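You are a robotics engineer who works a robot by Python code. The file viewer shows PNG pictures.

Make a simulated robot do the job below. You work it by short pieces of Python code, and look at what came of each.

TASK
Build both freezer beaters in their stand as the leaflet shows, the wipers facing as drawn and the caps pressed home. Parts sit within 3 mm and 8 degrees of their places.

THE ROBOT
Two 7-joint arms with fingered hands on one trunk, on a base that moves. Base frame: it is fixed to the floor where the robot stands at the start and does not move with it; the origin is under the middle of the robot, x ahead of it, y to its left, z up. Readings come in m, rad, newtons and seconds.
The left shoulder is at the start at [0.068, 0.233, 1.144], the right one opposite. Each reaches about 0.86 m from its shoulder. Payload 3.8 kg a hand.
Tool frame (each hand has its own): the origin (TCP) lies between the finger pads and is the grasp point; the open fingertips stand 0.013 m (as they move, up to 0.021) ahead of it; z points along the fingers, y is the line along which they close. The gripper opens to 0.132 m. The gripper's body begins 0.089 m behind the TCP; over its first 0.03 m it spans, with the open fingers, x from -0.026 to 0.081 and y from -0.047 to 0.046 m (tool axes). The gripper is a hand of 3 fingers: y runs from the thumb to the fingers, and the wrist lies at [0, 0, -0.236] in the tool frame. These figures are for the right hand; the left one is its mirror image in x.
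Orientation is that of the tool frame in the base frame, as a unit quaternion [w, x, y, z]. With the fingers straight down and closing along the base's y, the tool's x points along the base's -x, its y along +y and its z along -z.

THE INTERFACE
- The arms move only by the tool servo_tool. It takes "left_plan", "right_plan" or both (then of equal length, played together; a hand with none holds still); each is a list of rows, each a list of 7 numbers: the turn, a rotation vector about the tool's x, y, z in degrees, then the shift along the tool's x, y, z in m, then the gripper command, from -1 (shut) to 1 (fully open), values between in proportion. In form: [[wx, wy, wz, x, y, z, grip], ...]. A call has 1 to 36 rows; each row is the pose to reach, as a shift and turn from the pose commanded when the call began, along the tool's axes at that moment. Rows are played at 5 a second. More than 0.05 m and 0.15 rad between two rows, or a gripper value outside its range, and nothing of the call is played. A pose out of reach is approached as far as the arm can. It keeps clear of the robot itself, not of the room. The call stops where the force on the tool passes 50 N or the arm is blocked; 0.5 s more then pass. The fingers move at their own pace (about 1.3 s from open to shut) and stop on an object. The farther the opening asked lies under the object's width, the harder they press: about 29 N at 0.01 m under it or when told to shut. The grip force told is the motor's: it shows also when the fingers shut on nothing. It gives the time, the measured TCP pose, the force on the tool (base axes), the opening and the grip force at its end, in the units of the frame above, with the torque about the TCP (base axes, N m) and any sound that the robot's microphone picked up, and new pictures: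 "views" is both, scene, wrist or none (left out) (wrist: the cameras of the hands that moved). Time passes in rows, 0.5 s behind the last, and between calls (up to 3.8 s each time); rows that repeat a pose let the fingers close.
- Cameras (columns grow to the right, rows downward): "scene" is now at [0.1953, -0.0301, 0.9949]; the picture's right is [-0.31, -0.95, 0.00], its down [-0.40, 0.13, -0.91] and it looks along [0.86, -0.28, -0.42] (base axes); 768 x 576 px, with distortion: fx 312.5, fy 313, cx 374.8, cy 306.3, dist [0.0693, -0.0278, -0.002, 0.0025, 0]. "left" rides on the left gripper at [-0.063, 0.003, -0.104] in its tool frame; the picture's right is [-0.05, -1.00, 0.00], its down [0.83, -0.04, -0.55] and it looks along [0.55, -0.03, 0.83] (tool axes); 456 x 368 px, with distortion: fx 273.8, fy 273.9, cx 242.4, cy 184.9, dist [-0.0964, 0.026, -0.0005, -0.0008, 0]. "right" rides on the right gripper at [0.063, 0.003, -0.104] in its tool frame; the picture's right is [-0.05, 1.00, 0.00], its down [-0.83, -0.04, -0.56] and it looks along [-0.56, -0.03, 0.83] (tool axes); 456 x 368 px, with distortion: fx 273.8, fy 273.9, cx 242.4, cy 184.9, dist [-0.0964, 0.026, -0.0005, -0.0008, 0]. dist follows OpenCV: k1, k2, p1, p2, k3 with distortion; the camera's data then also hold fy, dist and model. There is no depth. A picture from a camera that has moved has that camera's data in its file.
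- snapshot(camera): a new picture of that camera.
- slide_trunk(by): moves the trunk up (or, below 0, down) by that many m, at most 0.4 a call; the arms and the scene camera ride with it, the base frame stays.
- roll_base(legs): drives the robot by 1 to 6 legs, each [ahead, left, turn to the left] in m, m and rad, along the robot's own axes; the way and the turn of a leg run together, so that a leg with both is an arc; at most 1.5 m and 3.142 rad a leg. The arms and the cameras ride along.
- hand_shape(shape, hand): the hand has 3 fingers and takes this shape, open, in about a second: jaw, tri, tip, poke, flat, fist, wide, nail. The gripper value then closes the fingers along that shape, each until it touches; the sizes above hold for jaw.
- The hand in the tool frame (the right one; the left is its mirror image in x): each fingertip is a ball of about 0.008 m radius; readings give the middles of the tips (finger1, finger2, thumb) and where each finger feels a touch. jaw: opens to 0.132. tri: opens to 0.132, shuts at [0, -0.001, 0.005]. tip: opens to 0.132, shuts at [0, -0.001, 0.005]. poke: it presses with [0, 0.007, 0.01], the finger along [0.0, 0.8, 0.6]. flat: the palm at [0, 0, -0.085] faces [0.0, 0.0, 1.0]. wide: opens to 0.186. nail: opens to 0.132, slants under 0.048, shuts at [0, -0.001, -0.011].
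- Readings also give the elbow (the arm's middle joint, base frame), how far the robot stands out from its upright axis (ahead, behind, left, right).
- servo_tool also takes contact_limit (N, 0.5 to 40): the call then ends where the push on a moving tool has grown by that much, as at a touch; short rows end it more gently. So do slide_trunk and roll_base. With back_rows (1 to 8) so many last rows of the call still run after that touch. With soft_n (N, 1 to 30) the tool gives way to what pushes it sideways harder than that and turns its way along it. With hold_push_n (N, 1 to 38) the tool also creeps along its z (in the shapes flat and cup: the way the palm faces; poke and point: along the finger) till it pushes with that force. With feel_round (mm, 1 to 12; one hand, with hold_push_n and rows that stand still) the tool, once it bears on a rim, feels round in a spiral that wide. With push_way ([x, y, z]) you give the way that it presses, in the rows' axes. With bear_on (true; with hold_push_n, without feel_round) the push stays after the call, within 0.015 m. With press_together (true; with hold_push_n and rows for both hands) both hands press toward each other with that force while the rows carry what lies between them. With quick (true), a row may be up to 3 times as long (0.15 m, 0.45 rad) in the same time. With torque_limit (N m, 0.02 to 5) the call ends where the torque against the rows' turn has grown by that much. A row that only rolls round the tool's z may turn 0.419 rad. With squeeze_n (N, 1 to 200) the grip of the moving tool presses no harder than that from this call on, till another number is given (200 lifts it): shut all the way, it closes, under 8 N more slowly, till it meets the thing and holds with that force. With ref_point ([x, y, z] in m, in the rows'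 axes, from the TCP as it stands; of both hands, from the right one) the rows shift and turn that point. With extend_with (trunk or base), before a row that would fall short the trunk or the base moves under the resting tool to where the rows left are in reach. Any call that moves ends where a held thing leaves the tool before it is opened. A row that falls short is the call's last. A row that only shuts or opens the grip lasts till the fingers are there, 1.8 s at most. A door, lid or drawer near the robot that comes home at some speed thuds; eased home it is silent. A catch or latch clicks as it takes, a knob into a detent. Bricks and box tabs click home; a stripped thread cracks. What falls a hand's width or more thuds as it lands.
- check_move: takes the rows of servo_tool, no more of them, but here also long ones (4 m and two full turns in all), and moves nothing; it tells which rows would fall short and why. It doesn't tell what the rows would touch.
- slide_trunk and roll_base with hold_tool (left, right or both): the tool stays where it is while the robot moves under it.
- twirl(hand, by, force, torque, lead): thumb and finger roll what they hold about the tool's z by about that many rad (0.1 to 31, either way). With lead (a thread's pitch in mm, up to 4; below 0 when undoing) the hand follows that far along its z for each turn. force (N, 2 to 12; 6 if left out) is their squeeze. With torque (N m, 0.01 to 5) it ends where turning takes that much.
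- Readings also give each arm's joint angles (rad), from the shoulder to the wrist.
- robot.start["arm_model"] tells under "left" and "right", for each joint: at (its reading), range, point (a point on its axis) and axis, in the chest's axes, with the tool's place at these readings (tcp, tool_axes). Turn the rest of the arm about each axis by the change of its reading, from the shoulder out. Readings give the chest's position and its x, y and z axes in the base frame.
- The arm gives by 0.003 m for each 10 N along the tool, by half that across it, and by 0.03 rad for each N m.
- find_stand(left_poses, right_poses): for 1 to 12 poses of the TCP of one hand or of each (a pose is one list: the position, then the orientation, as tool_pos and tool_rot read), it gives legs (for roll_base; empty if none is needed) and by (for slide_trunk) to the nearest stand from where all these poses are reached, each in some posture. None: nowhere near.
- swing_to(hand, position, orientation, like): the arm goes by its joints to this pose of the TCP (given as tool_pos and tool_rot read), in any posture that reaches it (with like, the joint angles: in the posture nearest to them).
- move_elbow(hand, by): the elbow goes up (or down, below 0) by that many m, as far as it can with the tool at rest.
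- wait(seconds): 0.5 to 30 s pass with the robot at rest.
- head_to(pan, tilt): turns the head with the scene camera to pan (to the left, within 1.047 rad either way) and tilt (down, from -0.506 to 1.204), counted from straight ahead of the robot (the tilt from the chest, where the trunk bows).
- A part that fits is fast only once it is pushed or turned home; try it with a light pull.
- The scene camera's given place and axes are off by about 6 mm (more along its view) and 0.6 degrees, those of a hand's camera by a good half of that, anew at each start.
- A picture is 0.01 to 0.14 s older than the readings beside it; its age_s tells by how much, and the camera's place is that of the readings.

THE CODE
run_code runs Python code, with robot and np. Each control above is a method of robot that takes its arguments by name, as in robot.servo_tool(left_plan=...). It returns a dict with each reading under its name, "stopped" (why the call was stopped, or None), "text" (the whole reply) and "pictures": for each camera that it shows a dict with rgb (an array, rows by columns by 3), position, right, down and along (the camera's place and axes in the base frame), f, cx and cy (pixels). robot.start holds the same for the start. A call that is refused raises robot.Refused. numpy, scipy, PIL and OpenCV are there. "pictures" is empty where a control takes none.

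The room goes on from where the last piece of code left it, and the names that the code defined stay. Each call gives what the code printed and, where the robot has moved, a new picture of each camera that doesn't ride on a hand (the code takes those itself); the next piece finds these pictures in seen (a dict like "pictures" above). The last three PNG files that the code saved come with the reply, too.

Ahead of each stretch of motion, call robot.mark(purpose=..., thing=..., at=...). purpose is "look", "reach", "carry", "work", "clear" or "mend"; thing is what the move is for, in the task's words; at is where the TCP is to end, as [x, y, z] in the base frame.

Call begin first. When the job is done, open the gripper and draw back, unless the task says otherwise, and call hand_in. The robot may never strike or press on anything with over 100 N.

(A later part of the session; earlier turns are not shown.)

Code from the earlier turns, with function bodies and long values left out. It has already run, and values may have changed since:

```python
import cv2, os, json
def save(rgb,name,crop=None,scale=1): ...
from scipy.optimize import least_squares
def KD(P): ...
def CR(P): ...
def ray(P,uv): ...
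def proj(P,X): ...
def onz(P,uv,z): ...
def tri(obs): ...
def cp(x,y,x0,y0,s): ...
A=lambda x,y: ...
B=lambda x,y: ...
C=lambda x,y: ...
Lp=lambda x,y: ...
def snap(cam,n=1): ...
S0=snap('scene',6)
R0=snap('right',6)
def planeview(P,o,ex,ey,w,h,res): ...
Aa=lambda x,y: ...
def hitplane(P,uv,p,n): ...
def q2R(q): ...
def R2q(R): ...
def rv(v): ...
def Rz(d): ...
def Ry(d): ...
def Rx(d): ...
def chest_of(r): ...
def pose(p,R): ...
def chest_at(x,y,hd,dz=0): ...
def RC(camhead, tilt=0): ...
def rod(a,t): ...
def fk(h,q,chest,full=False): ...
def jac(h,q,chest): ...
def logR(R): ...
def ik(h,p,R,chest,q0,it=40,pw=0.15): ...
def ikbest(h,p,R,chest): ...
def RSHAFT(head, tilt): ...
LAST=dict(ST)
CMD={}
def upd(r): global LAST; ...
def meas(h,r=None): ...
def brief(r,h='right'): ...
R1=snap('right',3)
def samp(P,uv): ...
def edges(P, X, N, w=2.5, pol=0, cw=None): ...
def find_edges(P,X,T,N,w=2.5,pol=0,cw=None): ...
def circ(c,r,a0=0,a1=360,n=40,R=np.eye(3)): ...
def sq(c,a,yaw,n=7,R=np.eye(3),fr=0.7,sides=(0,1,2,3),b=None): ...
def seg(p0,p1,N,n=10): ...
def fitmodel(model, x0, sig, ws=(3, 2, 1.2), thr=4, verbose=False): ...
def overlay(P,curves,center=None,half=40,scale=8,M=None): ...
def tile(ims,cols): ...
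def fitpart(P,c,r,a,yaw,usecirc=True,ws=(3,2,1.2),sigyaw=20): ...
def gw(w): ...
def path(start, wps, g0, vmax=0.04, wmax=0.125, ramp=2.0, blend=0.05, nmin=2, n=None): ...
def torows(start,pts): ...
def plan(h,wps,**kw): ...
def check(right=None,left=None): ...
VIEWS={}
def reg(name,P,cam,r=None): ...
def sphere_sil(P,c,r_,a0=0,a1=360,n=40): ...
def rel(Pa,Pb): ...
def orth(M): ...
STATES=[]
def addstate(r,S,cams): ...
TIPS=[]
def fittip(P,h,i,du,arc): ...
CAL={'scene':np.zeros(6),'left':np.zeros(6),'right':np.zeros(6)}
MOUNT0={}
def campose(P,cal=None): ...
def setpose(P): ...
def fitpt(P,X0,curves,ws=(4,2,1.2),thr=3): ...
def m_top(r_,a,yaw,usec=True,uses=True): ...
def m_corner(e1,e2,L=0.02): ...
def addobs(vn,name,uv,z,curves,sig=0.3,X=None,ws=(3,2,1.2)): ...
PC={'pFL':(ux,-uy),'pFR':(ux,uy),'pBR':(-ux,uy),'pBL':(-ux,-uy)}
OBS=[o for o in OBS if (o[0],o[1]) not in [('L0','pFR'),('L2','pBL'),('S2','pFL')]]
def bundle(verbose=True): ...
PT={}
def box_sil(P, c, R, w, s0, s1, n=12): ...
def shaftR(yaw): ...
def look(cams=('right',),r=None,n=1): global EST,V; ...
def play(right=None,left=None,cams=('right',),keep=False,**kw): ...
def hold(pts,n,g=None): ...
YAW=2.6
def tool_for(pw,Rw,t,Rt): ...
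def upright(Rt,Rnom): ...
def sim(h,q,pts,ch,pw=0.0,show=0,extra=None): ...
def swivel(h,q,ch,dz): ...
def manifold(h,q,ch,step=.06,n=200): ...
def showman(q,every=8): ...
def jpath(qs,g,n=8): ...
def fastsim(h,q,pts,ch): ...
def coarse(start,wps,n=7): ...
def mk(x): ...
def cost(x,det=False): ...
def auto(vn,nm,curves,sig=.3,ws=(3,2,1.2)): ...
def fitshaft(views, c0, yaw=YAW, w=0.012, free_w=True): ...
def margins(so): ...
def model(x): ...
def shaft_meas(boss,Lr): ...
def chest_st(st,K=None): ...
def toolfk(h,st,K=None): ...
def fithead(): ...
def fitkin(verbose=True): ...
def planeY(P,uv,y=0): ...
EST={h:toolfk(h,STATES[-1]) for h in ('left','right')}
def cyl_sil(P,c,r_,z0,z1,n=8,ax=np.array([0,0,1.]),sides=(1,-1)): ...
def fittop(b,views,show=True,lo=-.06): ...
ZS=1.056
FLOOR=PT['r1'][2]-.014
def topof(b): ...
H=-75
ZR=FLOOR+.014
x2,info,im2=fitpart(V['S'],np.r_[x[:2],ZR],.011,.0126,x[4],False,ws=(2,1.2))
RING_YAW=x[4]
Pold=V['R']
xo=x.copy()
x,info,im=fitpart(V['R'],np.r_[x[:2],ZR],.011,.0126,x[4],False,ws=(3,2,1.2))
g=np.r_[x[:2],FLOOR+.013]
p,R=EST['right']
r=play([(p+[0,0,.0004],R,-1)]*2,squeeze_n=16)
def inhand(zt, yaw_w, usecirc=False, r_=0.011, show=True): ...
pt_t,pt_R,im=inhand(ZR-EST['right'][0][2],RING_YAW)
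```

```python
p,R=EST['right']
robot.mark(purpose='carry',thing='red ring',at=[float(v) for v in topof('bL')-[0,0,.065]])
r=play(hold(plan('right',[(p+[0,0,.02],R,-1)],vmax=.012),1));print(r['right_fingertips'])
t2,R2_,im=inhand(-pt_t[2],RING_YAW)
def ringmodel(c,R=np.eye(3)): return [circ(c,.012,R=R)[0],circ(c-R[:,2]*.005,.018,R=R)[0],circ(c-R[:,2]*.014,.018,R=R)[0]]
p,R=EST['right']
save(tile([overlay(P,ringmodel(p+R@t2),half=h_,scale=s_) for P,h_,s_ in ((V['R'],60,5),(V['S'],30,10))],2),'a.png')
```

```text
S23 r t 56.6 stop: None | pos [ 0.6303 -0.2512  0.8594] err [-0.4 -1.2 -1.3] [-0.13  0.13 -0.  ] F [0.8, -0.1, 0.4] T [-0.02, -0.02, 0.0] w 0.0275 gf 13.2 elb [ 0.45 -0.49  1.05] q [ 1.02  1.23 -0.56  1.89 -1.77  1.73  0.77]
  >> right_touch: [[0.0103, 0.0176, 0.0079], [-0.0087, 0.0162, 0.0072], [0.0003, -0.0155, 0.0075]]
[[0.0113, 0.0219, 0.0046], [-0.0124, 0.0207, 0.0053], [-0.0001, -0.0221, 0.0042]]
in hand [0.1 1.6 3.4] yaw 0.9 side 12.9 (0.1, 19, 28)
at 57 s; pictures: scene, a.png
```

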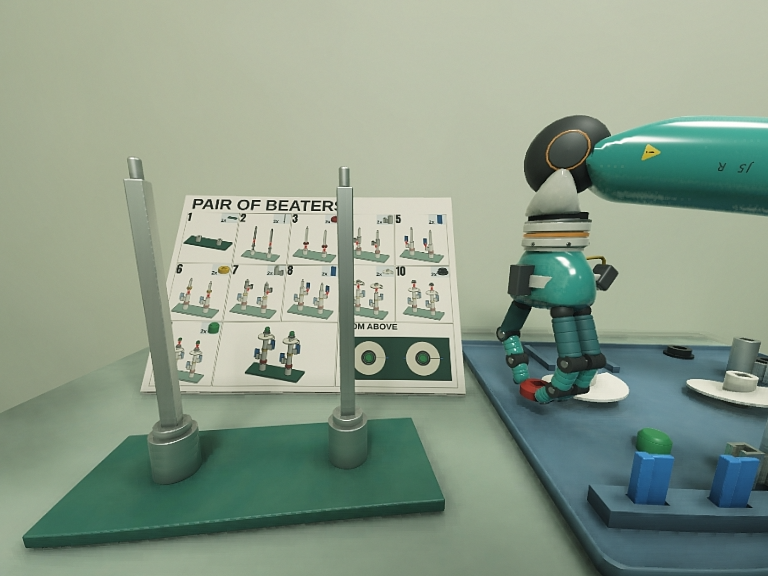

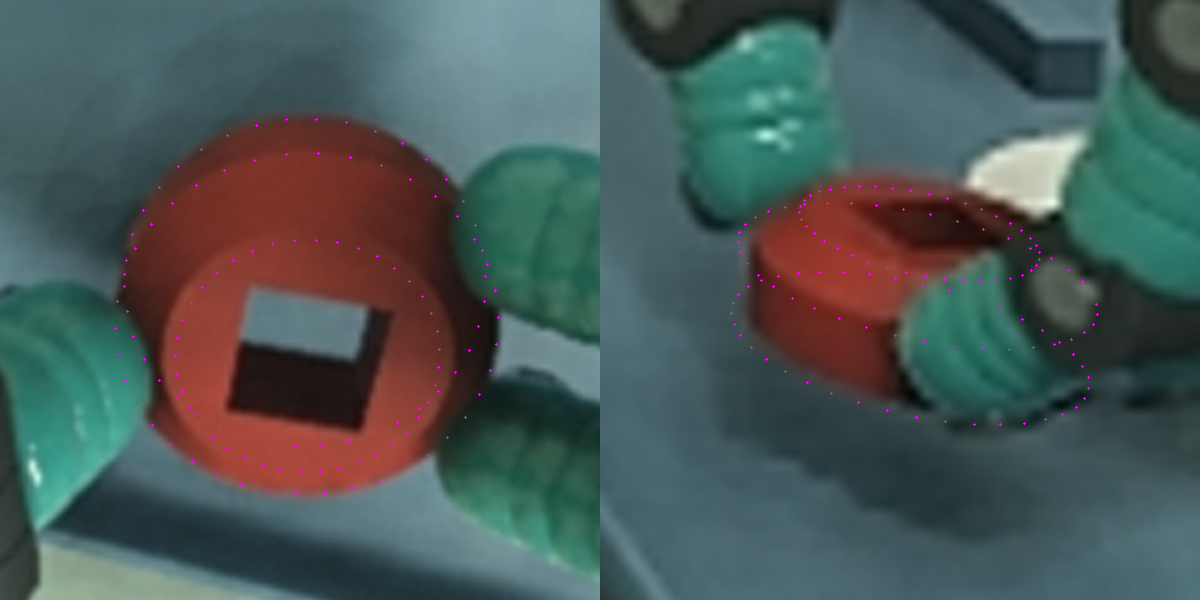

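```python
pt_t,pt_R=t2,R2_
def target(ptop,yaw,near):
    # tool pose that puts the held part's top-face centre at ptop, level, with its bore turned to yaw (mod 90, nearest to tool pose 'near')
    Rw=near@pt_R;k=np.round((np.degrees(np.arctan2(Rw[1,0],Rw[0,0]))-yaw)/90)
    return tool_for(ptop,Rz(yaw+90*k),pt_t,pt_R)
def carry_top(b,hpart,near=None,gap=.005,lift=.05,via=None,**kw):
    p,R=EST['right'];pe,Re=target(topof(b)+[0,0,.014+gap+hpart],YAW,R if near is None else near)
    Rm=R@rv(logR(R.T@Re)*.75);zc=ZS+.014+.022+hpart+pt_t[2]
    w=[(p+[0,0,lift],R,-1)]+(via or [])+[([.553,-.125,zc],Rm,-1)]+([(np.r_[pe[0],pe[1]-.03,zc],Re,-1)] if b=='bL' else [(np.r_[pe[0],pe[1]-.015,zc],Re,-1)])+[(pe,Re,-1)]
    pr=path((p,R),w,-1,blend=.05,vmax=.042,**kw)
    so=sim('right',LAST['right_joint angles'],pr,chest_st(STATES[-1]));margins(so);return pr
pr=carry_top('bL',.014,lift=.03);check(pr)
r=play(hold(pr,1),cams=('right','left'))
t2,R2_,im=inhand(-pt_t[2],YAW)
def show_top(b,curves,name='a.png',dz=.02):
    T=topof(b);cv_=list(curves)+[sq(T,.012,YAW)[0],circ(T+[0,0,.014],.004,n=16)[0]]
    save(tile([overlay(V[k],cv_,center=proj(V[k],T+[0,0,dz])[0],half=h_,scale=s_)[::d_,::d_] for k,h_,s_,d_ in (('R',65,4,1),('S',43.4,6,1),('L',32.5,8,-1))],3),name)
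p,R=EST['right'];show_top('bL',ringmodel(p+R@t2));print('offset',np.round((p+R@t2-topof('bL'))*1e3,1))
```

```text
rows 15 margins [0.87 0.89 1.56 0.54 1.11 0.   1.65] err 0.0 elbow z 1.06 1.23 end [ 2.1   0.49 -1.01  1.32 -1.43  1.92  1.3 ]
15 rows: every row is in reach
right fingertips at the last pose, as now bent (base frame): [[0.53, 0.087, 1.087], [0.525, 0.11, 1.087], [0.569, 0.111, 1.088]]
S24 r t 59.9 stop: None | pos [0.5471 0.1046 1.092 ] err [ 0.1  0.5 -0.4] [-0.09 -0.17 -0.26] F [-0.8, -1.1, -1.0] T [0.02, -0.03, -0.03] w 0.0267 gf 5.0 elb [ 0.51 -0.19  1.27] q [ 2.25  0.56 -1.27  1.32 -1.23  1.74  1.26]
  >> right_touch: [[0.009, 0.0161, 0.0065], [-0.0089, 0.0149, 0.0069], [-0.0001, -0.0172, 0.009]]
in hand [0.6 0.5 3.4] yaw 1.7 side 12.9 (0.16, 20, 28)
offset [ 1.3  0.4 32.6]
at 60 s; pictures: scene, a.png
```

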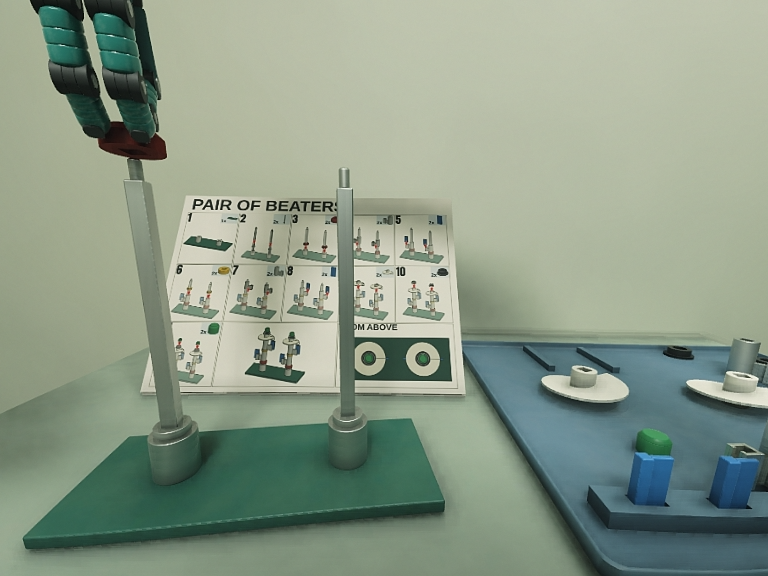

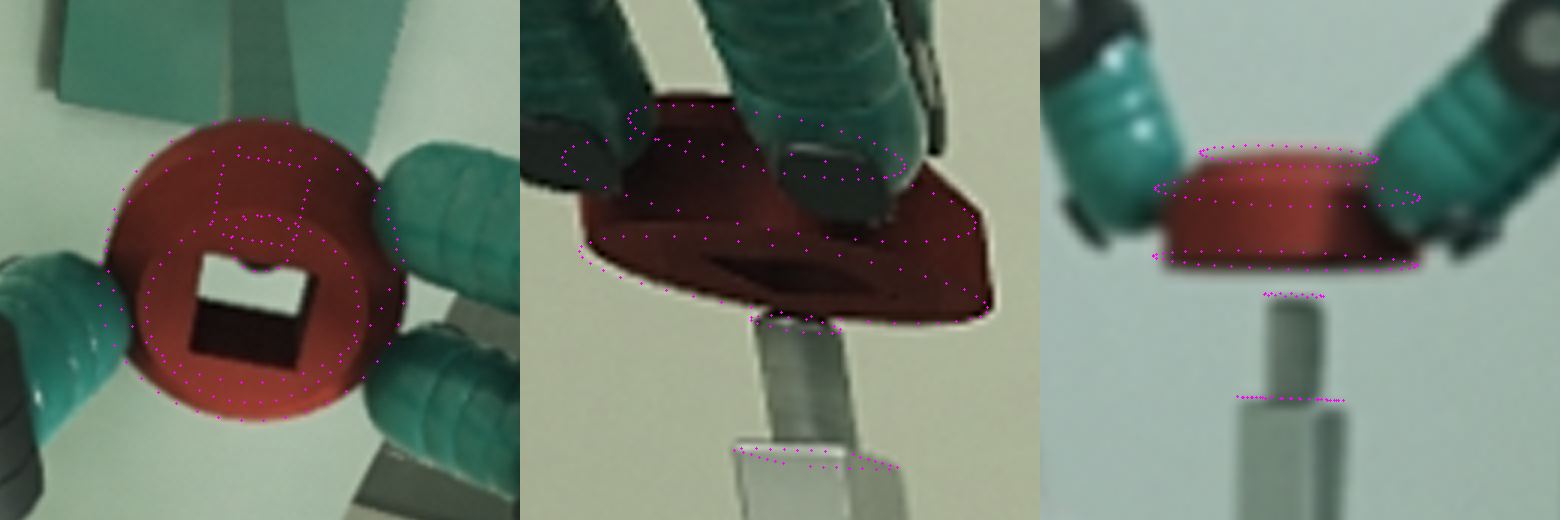

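```python
def fitrel(b,cb,rad,hc=.004,views=('S','L'),pin=(.004,.011),show=True,arc=True,extra=None,sides={},fixr=False):
    # cb: guess of the held part's bottom centre. Fits it and the pin in the same views.
    T=topof(b)
    def model(x):
        c=np.array(x[:3]);Rr=Rx(x[3])@Ry(x[4]);o=[]
        for k in views:
            P=V[k];hd=np.degrees(np.arctan2(*(c-P['position'])[1::-1]))
            o+=[(P,e,0) for e in cyl_sil(P,c,x[5],.001,hc,5,Rr[:,2],sides.get(k,(1,-1)))]
            if arc:
                below=P['position'][2]<c[2];a0=hd if below else hd+180
                X,Tt,N=circ(c,x[5],a0-75,a0+75,26,Rr);N=N*.2-Rr[:,2]
                m=np.abs(np.linspace(-75,75,26))>20
                o.append((P,(X[m],Tt[m],N[m]),0))
            t=np.r_[x[6:8],ZS]
            if pin: o+=[(P,e,0) for e in cyl_sil(P,t,.004,pin[0],pin[1],6)]
            o+=[(P,e,0) for e in box_sil(P,t,Rz(YAW),.01175,-.025,-.005,8)]
        return o
    x,info=fitmodel(model,[*cb,0,0,rad,*T[:2]],[.005,.005,.005,3,3,.0002,.005,.005],ws=(3,2,1.2))
    d=np.r_[x[:2]-x[6:8],x[2]-ZS]
    print('part-pin mm',np.round(d*1e3,2),'tilt',np.round(x[3:5],1),'r',round(x[5]*1e3,1),'pin-known',np.round((x[6:8]-T[:2])*1e3,2),'fit-guess',np.round((x[:3]-cb)*1e3,2),info)
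    if show:
        md=model(x)
        save(tile([overlay(V[k],[m[1][0] for m in md if m[0] is V[k]],center=proj(V[k],T+[0,0,.018])[0],half=h_,scale=s_)[::d_,::d_] for k,h_,s_,d_ in (('R',65,4,1),('S',43.4,6,1),('L',32.5,8,-1))],3),'a.png')
    return d,x
d,x=fitrel('bL',p+R@t2-[0,0,.014],.018)
```

```text
part-pin mm [ 0.79 -0.51 18.77] tilt [0.3 1.9] r 17.9 pin-known [-0.27 -0.28] fit-guess [-0.79 -1.16  0.22] (0.38, 116, 116)
at 60 s; pictures: a.png
```

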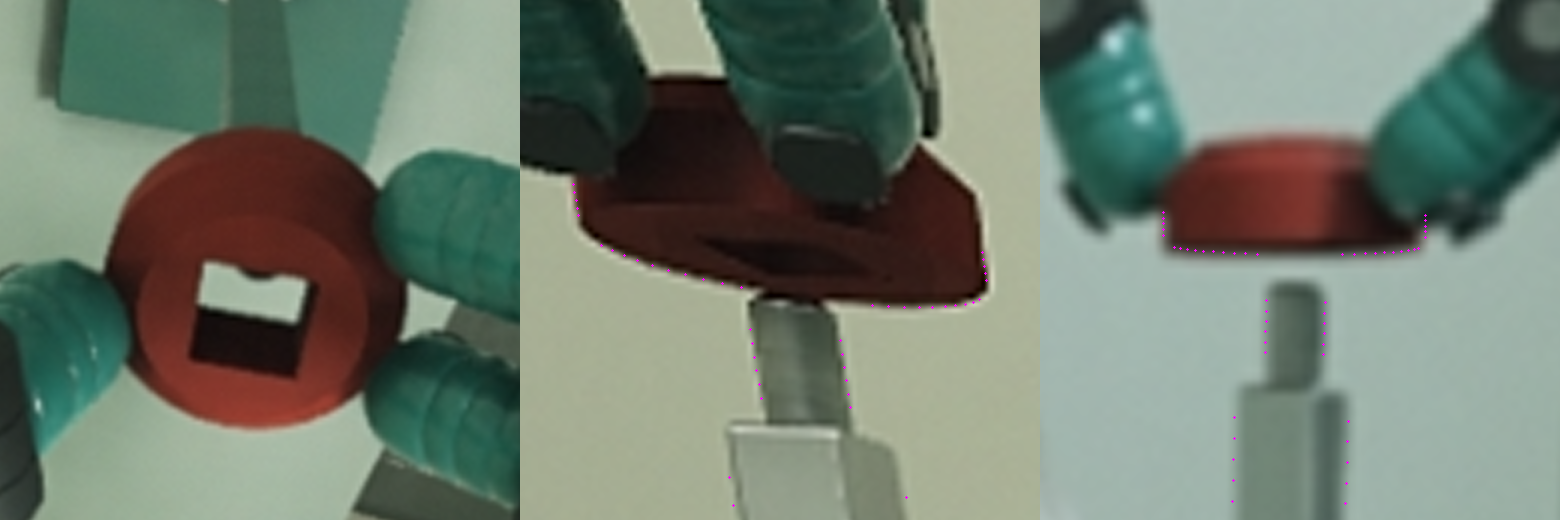

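```python
def thread(d,x,dyaw,zend,limit=4,tiltfix=True,slow=.0022,cams=('right','left')):
    p,R=EST['right'];cb=np.array(x[:3])
    dR=Rz(dyaw)@((Rx(x[3])@Ry(x[4])).T if tiltfix else np.eye(3))
    p1=cb-np.r_[d[:2],0]+dR@(p-cb);R1_=dR@R
    zs=p1[2]-d[2]  # TCP height when the part's bottom is at the shoulder
    a=path((p,R),[(p1-[0,0,min(.004,max(d[2]-.004,0))],R1_,-1),(np.r_[p1[:2],zs+.003],R1_,-1)],-1,vmax=.005,blend=.002,ramp=1)
    zz=list(np.arange(zs+.003-slow,zs-.006,-slow));zz+=list(np.linspace(zz[-1],zend,int(np.ceil((zz[-1]-zend)/.005))+1)[1:]) if zend<zz[-1] else []
    pts=a+[(np.r_[p1[:2],z],R1_,-1) for z in zz]
    r=play(pts,cams=cams,contact_limit=limit)
    print('bottom below shoulder mm',round((zs-EST['right'][0][2])*1e3,1));return r,zs
r,zs=thread(d,x,0.9,0.992)
show_top('bL',[],dz=0)
```

```text
S25 r t 65.3 stop: None | pos [0.5489 0.1052 0.9913] err [ 3.2 -0.1 -0.7] [ 0.28  0.07 -0.25] F [-0.4, 0.3, 0.5] T [-0.04, 0.04, -0.02] w 0.0264 gf 4.9 elb [ 0.53 -0.19  1.23] q [ 2.11  0.56 -1.38  1.48 -1.36  1.56  1.33]
  >> right_touch: [[0.0082, 0.0165, 0.0069], [-0.0084, 0.0154, 0.0079], [0.0, -0.0146, 0.0077]]
bottom below shoulder mm 81.9
at 65 s; pictures: scene, a.png
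```

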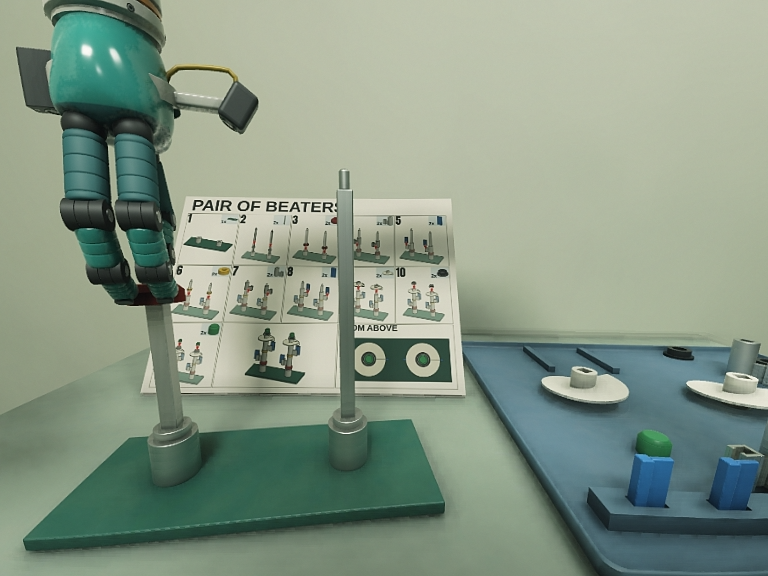

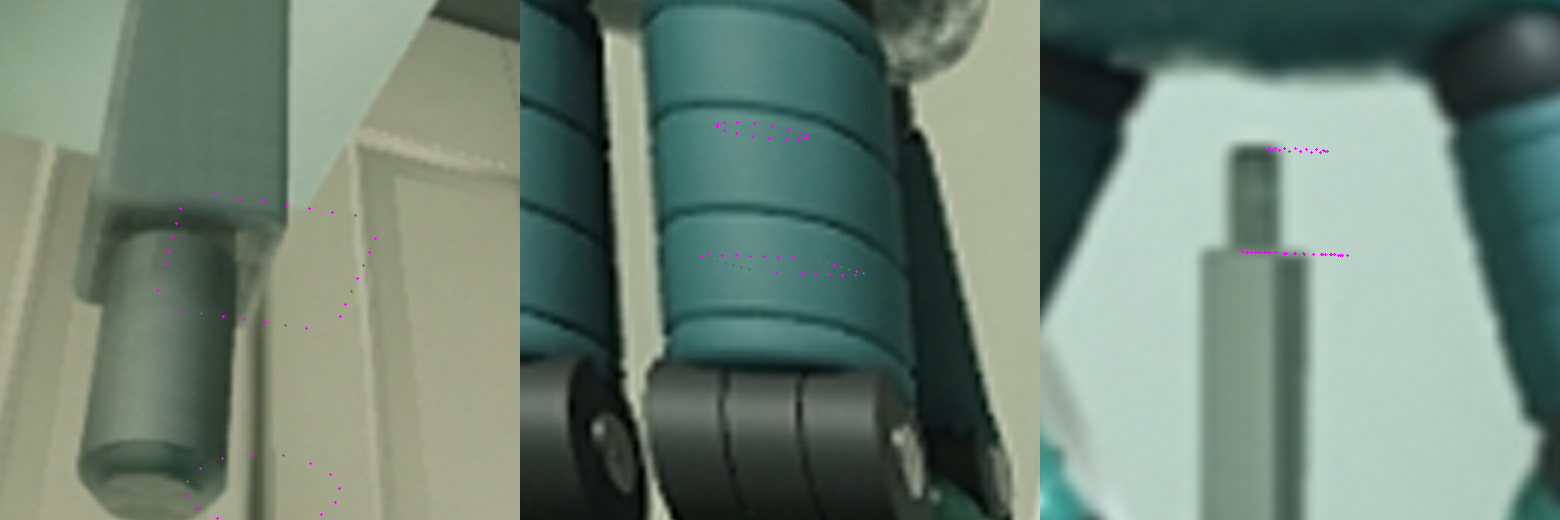

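```python
S16=VIEWS['S16'];R17=VIEWS['R17']
PARTS={}
def tr2(nm,obs):
    X,e=tri(obs);print(nm,X,[list(i) for i in e]);return X
g2_=tr2('g2',[(R1,Lp(313,228)),(R0,B(503,433))]);g1_=tr2('g1',[(R1,Lp(591,337)),(R0,B(1057,503)),(R17,(275.5,38))])
k1=tr2('k1',[(R0,B(383,962)),(S0,A(620,123)),(S16,(679,346.5))]);k2=tr2('k2',[(R1,Lp(75,475)),(R0,B(160,868))])
hD=tr2('hD',[(R0,B(288,927)),(S0,A(770,73)),(S16,(746,339))])
pkA=onz(R1,Lp(288,84),.855);pkB=onz(R1,Lp(546,270),.855);pkC=onz(R1,Lp(98,348),.855);pkD=onz(R0,B(252,818),.855)
for nm,pk,c in (('A',pkA,PT['hA']),('B',pkB,PT['hB']),('C',pkC,PT['hC']),('D',pkD,hD)): print(nm,pk,np.linalg.norm((pk-c)[:2]),np.degrees(np.arctan2(*(pk-c)[1::-1])))
W=[tr2('w',[(R1,Lp(*a)),(R0,B(*b))]) for a,b in [((748,272),(1323,382)),((648,237),(1124,374)),((545,204),(921,365)),((437,171),(714,354))]]
for nm,c,r_,zt in [('r2',PT['r2'],.018,.838),('y1',PT['y1'],.015,.834),('y2',PT['y2'],.015,.834),('g1',g1_,.011,.846),('g2',g2_,.011,.846),('k1',k1,.018,.84),('k2',k2,.018,.84),
   ('hA',PT['hA'],.013,.879),('hB',PT['hB'],.013,.879),('hC',PT['hC'],.013,.879),('hD',hD,.013,.879),('hAp',pkA,.011,.856),('hBp',pkB,.011,.856),('hCp',pkC,.011,.856),('hDp',pkD,.011,.856),
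   ('d1',PT['d1'],.045,.853),('d2',PT['d2'],.045,.853),('d1h',PT['d1'],.012,.861),('d2h',PT['d2'],.012,.861),('sL',topof('bL'),.009,1.071),('sR',topof('bR'),.009,1.071)]+[(f'w{i+1}',w,.012,.876) for i,w in enumerate(W)]:
    PARTS[nm]=(np.array(c[:2]),r_,zt,0.)
def handballs(w):
    y=w/2+.008;B_=[]
    for x_,sg in ((.012,1),(-.012,1),(0,-1)):
        ch_=[(y,.005,.008),(y+.013,-.014,.0105),(y*.75+.028,-.042,.013),(.035,-.087,.013)]
        for a,b in zip(ch_[:-1],ch_[1:]):
            for t in (0,.33,.67): B_.append([x_,sg*(a[0]+(b[0]-a[0])*t),a[1]+(b[1]-a[1])*t,a[2]+(b[2]-a[2])*t])
    B_+=[[0,y_,-.111,.027] for y_ in (-.022,0,.022)]+[[.068,0,-.118,.018],[.045,0,-.125,.008],[0,0,-.16,.032],[0,0,-.2,.035],[0,0,-.236,.04]]
    return np.array(B_)
def clear(pts,skip=(),top=4,held=None):
    res={}
    for k,(p_,R_,g_) in enumerate(pts):
        Bl=handballs(max((g_+1)*.066,held or 0));X=p_+Bl[:,:3]@R_.T
        for nm,(c,r_,zt,zb) in PARTS.items():
            if nm in skip: continue
            dr=np.linalg.norm(X[:,:2]-c,axis=1)-r_;dz=np.maximum(X[:,2]-zt,zb-X[:,2])
            dd=(np.hypot(np.maximum(dr,0),np.maximum(dz,0))+np.minimum(np.maximum(dr,dz),0)-Bl[:,3]).min()
            if nm not in res or dd<res[nm][0]: res[nm]=(dd,k)
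    return [(nm,round(v[0]*1e3),v[1]) for nm,v in sorted(res.items(),key=lambda kv:kv[1][0])[:top]]
g=np.r_[PT['r2'][:2],.8385]
for H in (-75,-90,-100,-110,-120): print(H,clear([(g,RC(H),gw(.052))],['r2']))
```

```text
g2 [ 0.516  -0.4863  0.8399] [[np.float64(-0.7), np.float64(-0.0)], [np.float64(0.5), np.float64(-0.1)]]
g1 [ 0.5538 -0.3196  0.8395] [[np.float64(-0.1), np.float64(0.5)], [np.float64(0.3), np.float64(-0.3)], [np.float64(1.1), np.float64(-1.3)]]
k1 [ 0.7957 -0.5967  0.8354] [[np.float64(0.3), np.float64(0.7)], [np.float64(0.8), np.float64(0.1)], [np.float64(-0.3), np.float64(0.6)]]
k2 [ 0.7212 -0.6656  0.8418] [[np.float64(0.3), np.float64(-0.1)], [np.float64(-0.2), np.float64(0.1)]]
hD [ 0.7106 -0.5998  0.8765] [[np.float64(0.1), np.float64(0.3)], [np.float64(-0.1), np.float64(0.0)], [np.float64(0.5), np.float64(0.4)]]
A [ 0.4409 -0.4908  0.855 ] 0.03405561547002201 82.10845758503704
B [ 0.5119 -0.3518  0.855 ] 0.03422888262580382 88.09512223135326
C [ 0.6065 -0.6164  0.855 ] 0.03340609573780954 -23.89150338953092
D [ 0.6752 -0.6096  0.855 ] 0.03677264825777445 -164.55972332719008
w [ 0.4868 -0.2479  0.8723] [[np.float64(-1.0), np.float64(-0.3)], [np.float64(0.8), np.float64(0.1)]]
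w [ 0.4786 -0.3033  0.8746] [[np.float64(-0.5), np.float64(-0.1)], [np.float64(0.4), np.float64(0.0)]]
w [ 0.4721 -0.3573  0.8747] [[np.float64(-0.6), np.float64(-0.1)], [np.float64(0.4), np.float64(-0.0)]]
w [ 0.4662 -0.412   0.8733] [[np.float64(-0.7), np.float64(-0.1)], [np.float64(0.5), np.float64(-0.1)]]
-75 [('d2', -3, 0), ('d2h', 25, 0), ('hA', 30, 0), ('g2', 31, 0)]
-90 [('d2', 2, 0), ('g2', 22, 0), ('hA', 28, 0), ('d2h', 31, 0)]
-100 [('d2', 8, 0), ('g2', 15, 0), ('hA', 30, 0), ('hC', 32, 0)]
-110 [('g2', 7, 0), ('d2', 15, 0), ('hC', 23, 0), ('hA', 28, 0)]
-120 [('g2', 0, 0), ('hC', 14, 0), ('d2', 23, 0), ('hA', 29, 0)]
at 65 s; pictures: none, as the robot has not moved
```

```python
def leave(b,wopen):
    # open, then up and off to the right of the shaft tops
    p,R=EST['right'];z1=max(p[2]+.02,1.095)
    if b=='bL': return [(p,R,gw(wopen))],[(np.r_[p[:2],z1],R,None),([p[0],-0.06,max(z1+.012,1.11)],None,None)]
    return [(p,R,gw(wopen))],[(np.r_[p[:2],z1],R,None)]
def report(pr,skip=(),held=None):
    so=sim('right',LAST['right_joint angles'],pr,chest_st(STATES[-1]));margins(so);print(clear(pr,skip,held=held));return so
H=-105;p,R=EST['right'];o,w=leave('bL',.052)
pr=o+path((p,R),w+[([.55,-.42,.99],RC(H),None),(g+[0,0,.07],RC(H),None),(g+[0,0,.02],RC(H),None)],gw(.052),blend=.05,vmax=.045)
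so=report(pr);check(pr)
robot.mark(purpose='clear',thing='red ring',at=[float(v) for v in w[0][0]])
robot.mark(purpose='reach',thing='second red ring',at=[float(v) for v in g])
r=play(pr,cams=('right','left'))
x,info,im=fitpart(V['R'],PT['r2'],.011,.0127,-15.5,False,ws=(5,2,1.2));print(x,info,PT['r2'])
save(V['R']['rgb'],'r.png',None,2)
```

```text
rows 22 margins [0.72 0.39 0.79 0.36 1.51 0.26 1.67] err 0.0 elbow z 1.23 1.28 end [ 1.59  2.11 -1.77  1.86 -1.32  1.05  0.51]
[('sL', 4, 0), ('r2', 14, 21), ('g2', 15, 21), ('d2', 18, 21)]
22 rows: every row is in reach
right fingertips at the last pose, as now bent (base frame): [[0.521, -0.545, 0.857], [0.528, -0.523, 0.857], [0.564, -0.545, 0.858]]
S26 r t 70.9 stop: None | pos [ 0.5422 -0.5378  0.8616] err [-1.7  1.2  3.1] [-0.34  0.1   0.29] F [-0.6, 0.2, 0.3] T [-0.02, -0.01, 0.02] w 0.0512 gf 0.1 elb [ 0.28 -0.58  1.24] q [ 1.59  2.13 -1.75  1.88 -1.33  1.06  0.52]
  >> heard: thud
[  0.5442  -0.5362   0.011    0.0129 -15.2285] (0.12, 28, 28) [ 0.544  -0.539   0.8369]
at 71 s; pictures: scene, r.png
```

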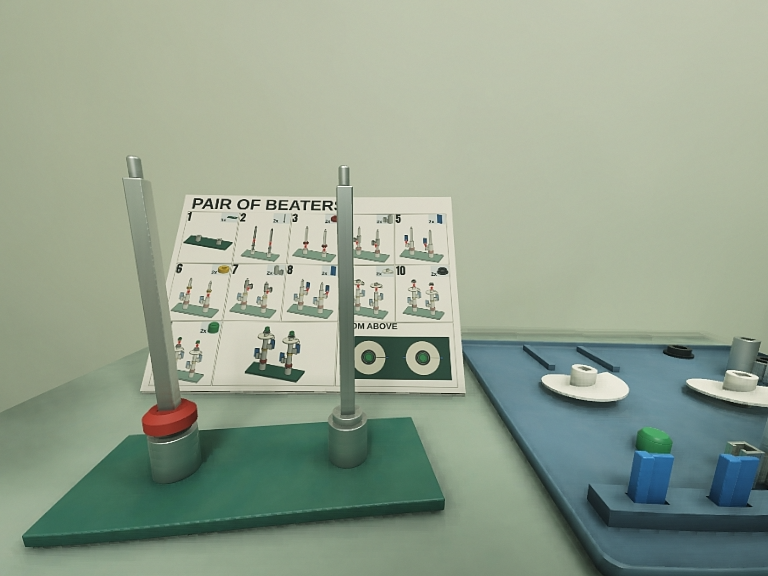

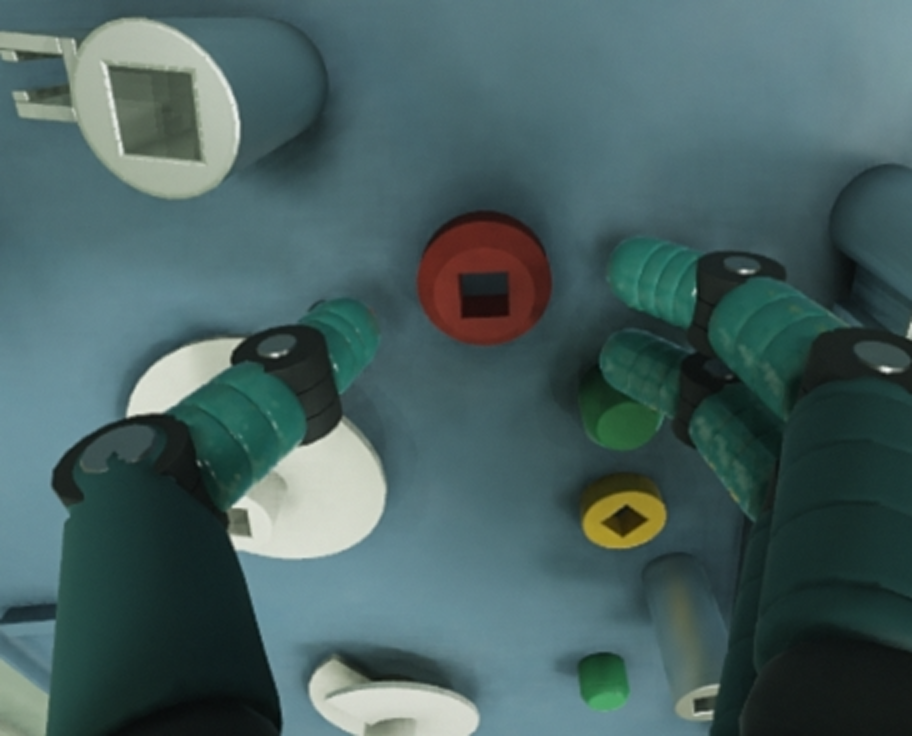

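```python
RING_YAW=x[4];g=np.r_[x[:2],.8385];gc=g-RC(H)[:,1]*.0012
r=play(plan('right',[(gc+[0,0,.005],RC(H),gw(.048)),(gc+[0,0,-.004],RC(H),gw(.048))],vmax=.004,blend=.004,ramp=1),contact_limit=3)
x,info,im=fitpart(V['R'],PT['r2'],.011,.0127,-15.5,False,ws=(5,2,1.2));p,R=EST['right'];print('ring in tool',R.T@(np.r_[x[:2],PT['r2'][2]]-p),info)
r=play([(p,R,-1)]*3,squeeze_n=14,hold_push_n=3);print(r['right_fingertips'])
pt_t,pt_R,im=inhand(PT['r2'][2]-EST['right'][0][2],RING_YAW)
save(V['R']['rgb'],'r.png',None,2)
```

```text
S27 r t 73.0 stop: stopped in row 8 (right hand): the force on the tool changed by as much as was asked; the commanded pose now lies on the row's line, as far along as the tool got | pos [ 0.5467 -0.538   0.8397] err [ 1.4 -1.4  5.2] [0.1  0.   0.25] F [0.3, -0.5, 1.2] T [-0.03, -0.01, -0.02] w 0.0492 gf 0.2 elb [ 0.29 -0.57  1.23] q [ 1.56  2.08 -1.78  1.85 -1.32  0.99  0.51]
  >> right_touch: [[0.0136, 0.0326, 0.0145], -, -] | stopped in row 8 (right hand): the force on the tool changed by as much as was asked; the commanded pose now lies on the row's line, as far along as the tool got
ring in tool [0.0016 0.0022 0.0027] (0.23, 12, 28)
S28 r t 75.7 stop: None | pos [ 0.5464 -0.5374  0.8391] err [-0.3  0.5 -0.5] [ 0.05 -0.03 -0.05] F [0.2, -1.9, 4.3] T [-0.01, 0.04, 0.02] w 0.0285 gf 14.1 elb [ 0.29 -0.57  1.23] q [ 1.55  2.08 -1.78  1.85 -1.32  0.99  0.51]
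  >> left_mean force: [0.2, -0.01, -0.05] | right_mean force: [-0.56, 0.26, 2.37] | right_touch: [[0.0087, 0.0177, 0.006], [-0.0078, 0.017, 0.0047], [0.0007, -0.0159, 0.0056]]
[[0.0115, 0.0219, 0.0047], [-0.0119, 0.0216, 0.0054], [0.0004, -0.0222, 0.0034]]
in hand [-0.7  2.   2.2] yaw -16.0 side 12.9 (0.13, 28, 28)
at 76 s; pictures: scene, r.png
```

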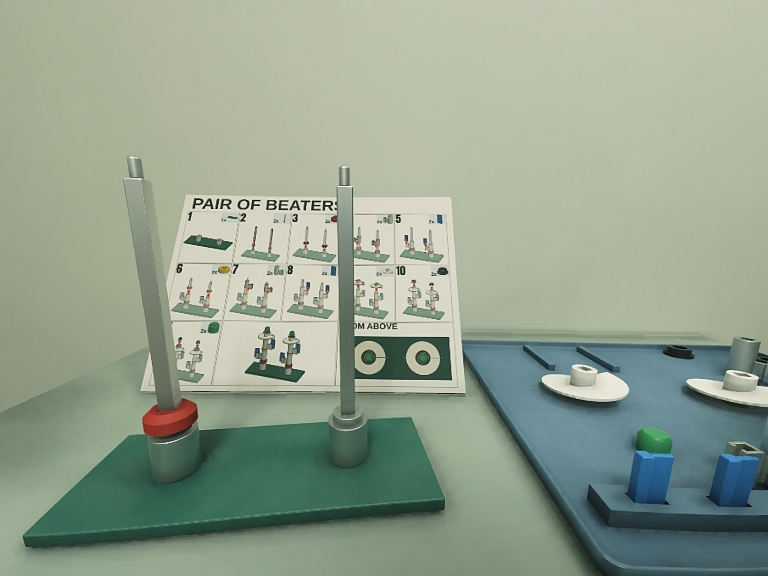

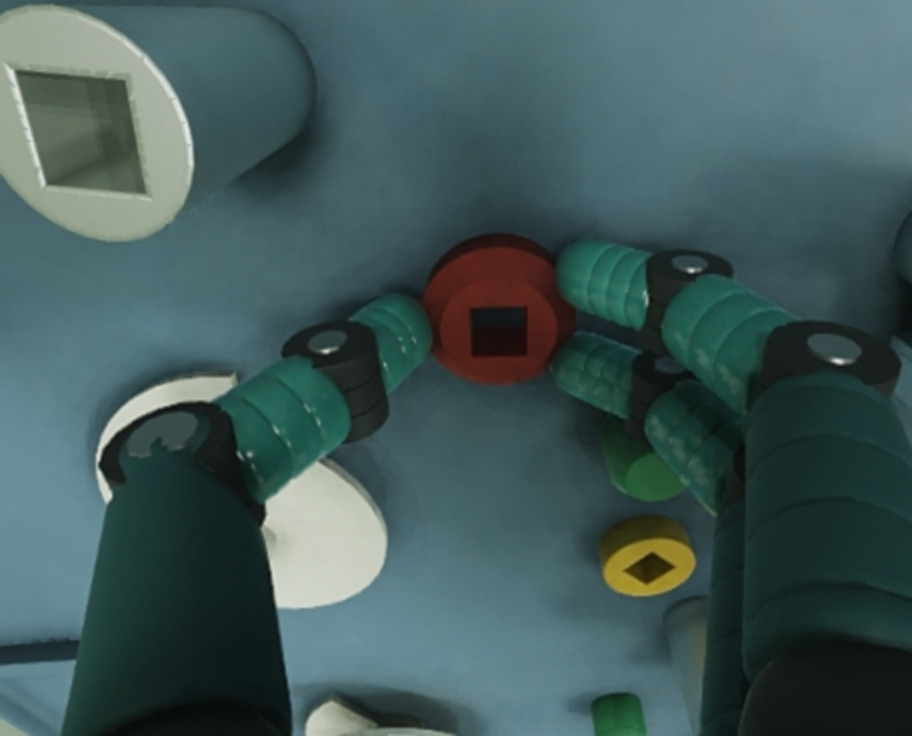

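```python
ims=[]
R26=VIEWS['R26']
auto('R26','r2',m_top(0,.0129,-15.3,False,True),.3,ws=(6,3,1.2));auto('R26','hC',m_top(.0125,.0129,-24,True,False),.6,ws=(9,4,1.5));auto('R26','y1',m_top(.0146,.0126,32),.3,ws=(4,2,1.2))
auto('R17','pFR',m_corner(*PC['pFR']),.5,ws=(2,1.2));auto('R17','pBR',m_corner(*PC['pBR']),.5,ws=(2,1.2))
save(tile(ims,5),'a.png')
p,R=EST['right'];uv_c=proj(V['R'],p+R@pt_t)[0]
TIPS=[t for t in TIPS if not (t[0]=='R0')]
for k in range(3): TIPS.append((V['R']['name'],np.array([0,0.0016,p[2]-0.839]),uv_c))
ZPRI={'r1':.839,'r2':.839,'hA':.880,'hB':.880,'hC':.880,'y1':.835,'y2':.835}
import inspect
def bundle(verbose=True):
    names=sorted(set(o[1] for o in OBS if sum(p[1]==o[1] for p in OBS)>1))
    ob=[o for o in OBS if o[1] in names]
    X0=np.array([tri([(VIEWS[o[0]],o[2]) for o in ob if o[1]==n])[0] for n in names])
    vns=sorted(set(o[0] for o in ob));cams=['scene','left','right'];hv=[v for v in vns if VIEWS[v]['cam']!='scene']
    sg=np.r_[[.005,.005,.008,.01,.01,.01],[.0035]*3,[.006]*3,[.0035]*3,[.006]*3]
    zi=[names.index(n) for n in ZPRI if n in names];zv=np.array([ZPRI[n] for n in ZPRI if n in names])
    def res(x,det=False):
        cal={c:x[6*i:6*i+6]*sg[6*i:6*i+6] for i,c in enumerate(cams)};X=X0+x[18:18+3*len(names)].reshape(-1,3)*.01;dv=x[18+3*len(names):].reshape(-1,6)
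        out=[];lab=[]
        for v in vns:
            P=VIEWS[v];p,R=campose(P,cal[P['cam']])
            if v in hv: d=dv[hv.index(v)];p=p+d[:3]*.0005;R=R@rv(d[3:]*.0008)
            K,D=KD(P);os_=[o for o in ob if o[0]==v]
            uv=cv2.projectPoints((X[[names.index(o[1]) for o in os_]]-p)@R,np.zeros(3),np.zeros(3),K,D)[0][:,0]
            out.append(((uv-np.array([o[2] for o in os_]))/np.array([o[3] for o in os_])[:,None]).ravel());lab+=[(v,o[1]) for o in os_]
        for v,t,uv in TIPS:
            P=VIEWS[v];tm,Rm=MOUNT0[P['cam']];c=cal[P['cam']];K,D=KD(P)
            out.append((cv2.projectPoints(((t-(tm+Rm@c[:3]))@(Rm@rv(c[3:])))[None],np.zeros(3),np.zeros(3),K,D)[0][0,0]-uv)/1.5);lab.append((v,'tip'))
        if det: return np.concatenate(out).reshape(-1,2),lab,cal,X
        return np.concatenate(out+[x[:18],dv.ravel(),(X[zi,2]-zv)/.0006])
    o=least_squares(res,np.r_[np.concatenate([CAL[c] for c in cams])/sg,np.zeros(3*len(names)+6*len(hv))],loss='soft_l1',max_nfev=25)
    rr,lab,cal,X=res(o.x,True);CAL.update(cal)
    for P in VIEWS.values(): setpose(P)
    for i,c in enumerate(cams): print(c,np.round(cal[c][:3]*1e3,1),np.round(np.degrees(cal[c][3:]),2))
    print('rms',np.sqrt((rr**2).mean()),[(l,np.round(x,1).tolist()) for l,x in zip(lab,rr) if np.abs(x).max()>2])
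    PT.update(dict(zip(names,X)))
    if verbose: print('; '.join(f'{n} {x}' for n,x in zip(names,X)))
fitkin()
for P in VIEWS.values(): setpose(P)
bundle();EST={h:toolfk(h,STATES[-1]) for h in ('left','right')};CMD.update(EST)
FLOOR=0.825
pt_t,pt_R,im=inhand(.839-EST['right'][0][2],RING_YAW)
save(tile(fittop('bL',[VIEWS['S26'],VIEWS['L26']])+fittop('bR',[VIEWS['S26'],VIEWS['L26']]),4),'b.png')
```

```text
b [-0.0166 -0.0957  0.0368] dq [-0.0004  0.0002  0.0003 -0.0003  0.0001  0.0002 -0.0004] dt [ 0.     -0.0001 -0.0001  0.0006  0.0001 -0.0004]
c None 13 [0.95 0.96 0.99 0.   0.   0.  ]
t left 5 [0.67 0.58 0.29 0.68 0.65 0.28]
t right 26 [1.39 1.28 1.16 0.89 0.92 1.15]
m left 6 [0.6  0.42 0.62 0.36 0.51 0.74]
m right 25 [1.4  0.8  1.04 0.83 0.75 0.97]
scene [1.7 1.5 2.3] [-0.53  0.2  -0.24]
left [-0.5 -1.5 -2.1] [-0.17 -0.2   0.22]
right [-0.8  3.6 -0.6] [ 0.12 -0.14  0.32]
rms 0.5765516665296043 [(('R1', 'pFR'), [-1.2, 2.3]), (('S0', 'bR'), [2.5, -0.3])]
bL [0.5445 0.1037 0.8668]; bR [ 0.5508 -0.0363  0.8667]; d1 [ 0.6614 -0.3306  0.8606]; d2 [ 0.6349 -0.5018  0.8605]; hA [ 0.4362 -0.5227  0.8796]; hB [ 0.5105 -0.3852  0.8797]; hC [ 0.5752 -0.6003  0.8799]; lTL [0.8488 0.2189 1.0848]; lTR [ 0.8214 -0.1983  1.0857]; lc1 [ 0.7033 -0.0619  0.8639]; lc2 [ 0.6973 -0.1351  0.864 ]; pBL [0.5966 0.1757 0.8313]; pBR [ 0.6082 -0.1037  0.8315]; pFL [0.4868 0.1717 0.8309]; pFR [ 0.4986 -0.1086  0.8314]; r1 [ 0.5573 -0.2674  0.8388]; r2 [ 0.5435 -0.5372  0.8392]; y1 [ 0.5238 -0.4356  0.8352]; y2 [ 0.4467 -0.6108  0.8351]
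in hand [0.3 2.1 0.3] yaw -16.0 side 12.6 (0.13, 28, 28)
bL [ 0.544   0.1032  1.0552  4.5367  0.0115  0.1008 -0.0843  0.0039] (0.23, 98, 104) sd yaw 0.84
bR [ 0.5499 -0.0365  1.0548  5.9062  0.0116 -0.0268 -0.1193  0.0039] (0.16, 93, 96) sd yaw 0.59
at 76 s; pictures: a.png, b.png
```

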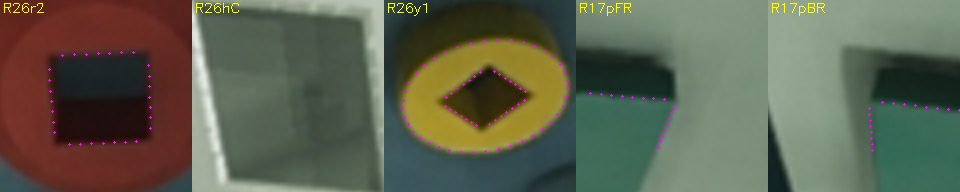

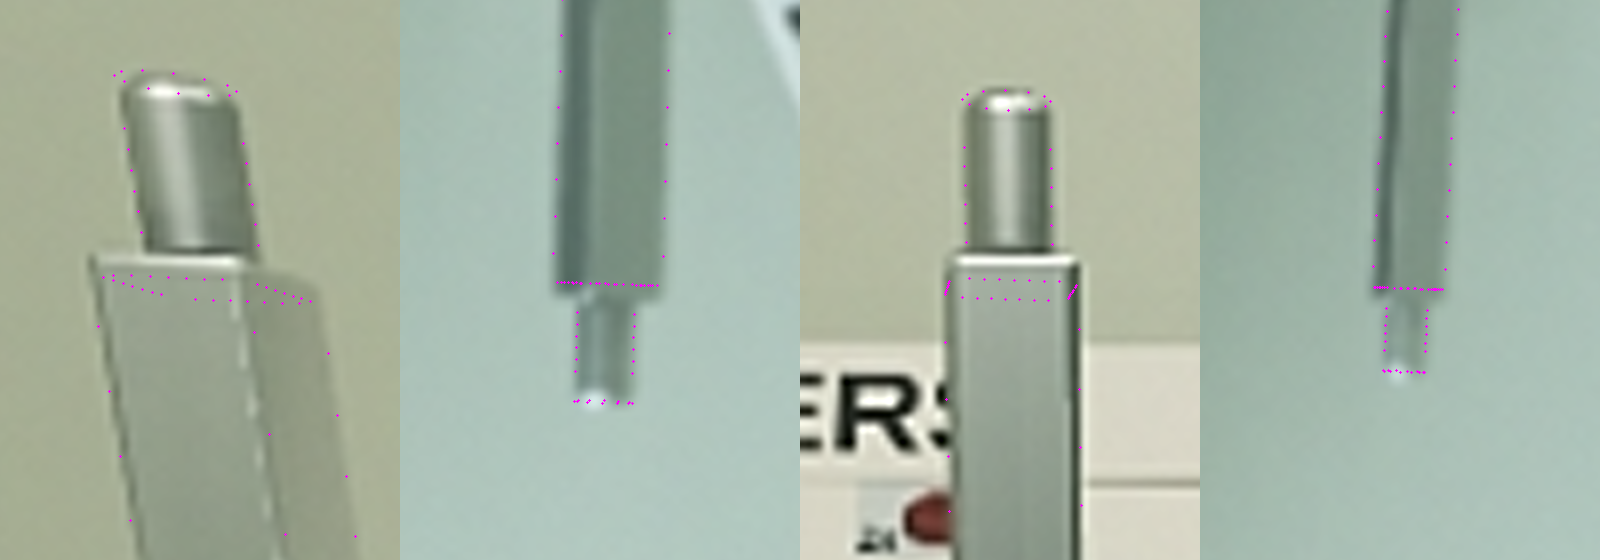

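```python
ZS=1.057
pr=carry_top('bR',.014,lift=.05);print(clear(pr,['r2'],held=.03));check(pr)
robot.mark(purpose='carry',thing='second red ring',at=[float(v) for v in np.r_[topof('bR')[:2],.887]])
r=play(hold(pr,1),cams=('right','left'))
t2,R2_,im=inhand(-pt_t[2],YAW);p,R=EST['right']
yaw_now=np.degrees(np.arctan2((R@R2_)[1,0],(R@R2_)[0,0]))
d,x=fitrel('bR',p+R@t2-[0,0,.014],.018)
```

```text
rows 17 margins [0.79 0.41 0.8  0.35 1.54 0.24 1.52] err 0.0 elbow z 1.23 1.27 end [ 2.17  0.99 -1.25  1.76 -1.16  1.73  1.49]
[('sR', 13, 16), ('g2', 14, 0), ('d2', 17, 0), ('hC', 31, 0)]
17 rows: every row is in reach
right fingertips at the last pose, as now bent (base frame): [[0.534, -0.049, 1.083], [0.532, -0.025, 1.083], [0.577, -0.035, 1.084]]
S29 r t 79.6 stop: None | pos [ 0.5537 -0.0326  1.0894] err [ 1.8  3.5 -0.9] [ 0.04  0.03 -0.21] F [-0.7, 0.1, -0.3] T [0.01, -0.02, -0.01] w 0.0283 gf 13.6 elb [ 0.52 -0.32  1.26] q [ 2.18  0.98 -1.25  1.75 -1.16  1.73  1.49]
  >> right_touch: [[0.0086, 0.0172, 0.0057], [-0.0079, 0.017, 0.0052], [0.0014, -0.0165, 0.0061]]
in hand [0.3 1.5 0.3] yaw 1.4 side 12.5 (0.28, 22, 28)
part-pin mm [ 1.88  3.64 17.08] tilt [-0.7  2.4] r 17.7 pin-known [ 0.22 -0.1 ] fit-guess [-0.26  0.05 -1.04] (0.23, 112, 116)
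at 80 s; pictures: scene, a.png
```

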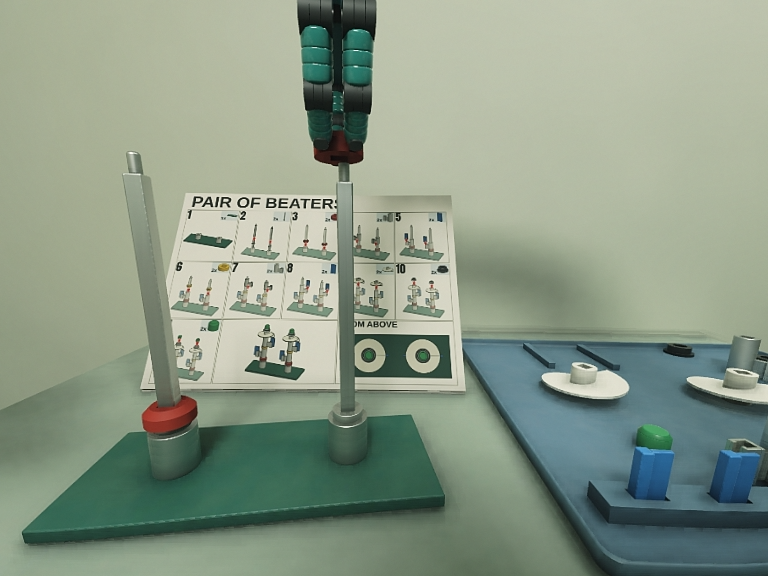

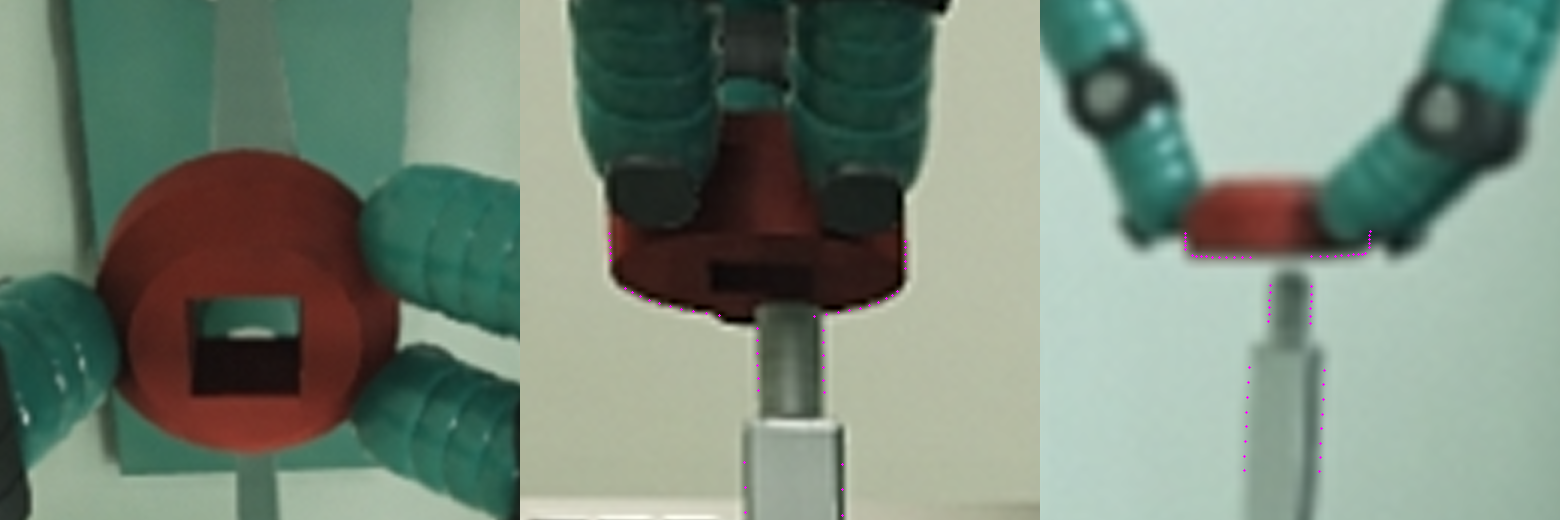

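```python
def align(d,x,dyaw,gap=.003,tiltfix=True,cams=('right','left'),limit=4):
    p,R=EST['right'];cb=np.array(x[:3])
    dR=Rz(dyaw)@((Rx(x[3])@Ry(x[4])).T if tiltfix else np.eye(3))
    p1=cb-np.r_[d[:2],0]+dR@(p-cb);R1_=dR@R;zs=p1[2]-d[2]
    a=path((p,R),[(p1-[0,0,max(d[2]-.0155,0)],R1_,-1),(np.r_[p1[:2],zs+gap],R1_,-1)],-1,vmax=.005,blend=.002,ramp=1)
    return play(a,cams=cams,contact_limit=limit)
r=align(d,x,YAW-yaw_now)
def remeasure(b,hpart,rad,**kw):
    global t2,R2_,yaw_now
    t2,R2_,im=inhand(-pt_t[2],YAW);p,R=EST['right']
    yaw_now=np.degrees(np.arctan2((R@R2_)[1,0],(R@R2_)[0,0]))
    return fitrel(b,p+R@t2-[0,0,hpart],rad,**kw)
d,x=remeasure('bR',.014,.018,pin=None)
```

```text
S30 r t 81.1 stop: None | pos [ 0.5535 -0.0386  1.0745] err [ 2.4 -2.2 -0.9] [-0.01 -0.32 -0.25] F [-0.7, 0.0, -0.7] T [-0.02, 0.03, 0.01] w 0.0283 gf 14.3 elb [ 0.52 -0.34  1.26] q [ 2.16  1.02 -1.25  1.84 -1.22  1.68  1.5 ]
  >> right_touch: [[0.0086, 0.0161, 0.0054], [-0.0086, 0.017, 0.0052], [0.0004, -0.0166, 0.0071]]
in hand [0.4 1.4 0.2] yaw 2.6 side 12.6 (0.19, 25, 28)
part-pin mm [ 1.82 -2.25  1.9 ] tilt [-0.2 -0.5] r 18.0 pin-known [ 0.32 -0.35] fit-guess [-0.14  0.02 -1.33] (0.2, 91, 92)
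at 81 s; pictures: scene, a.png
```

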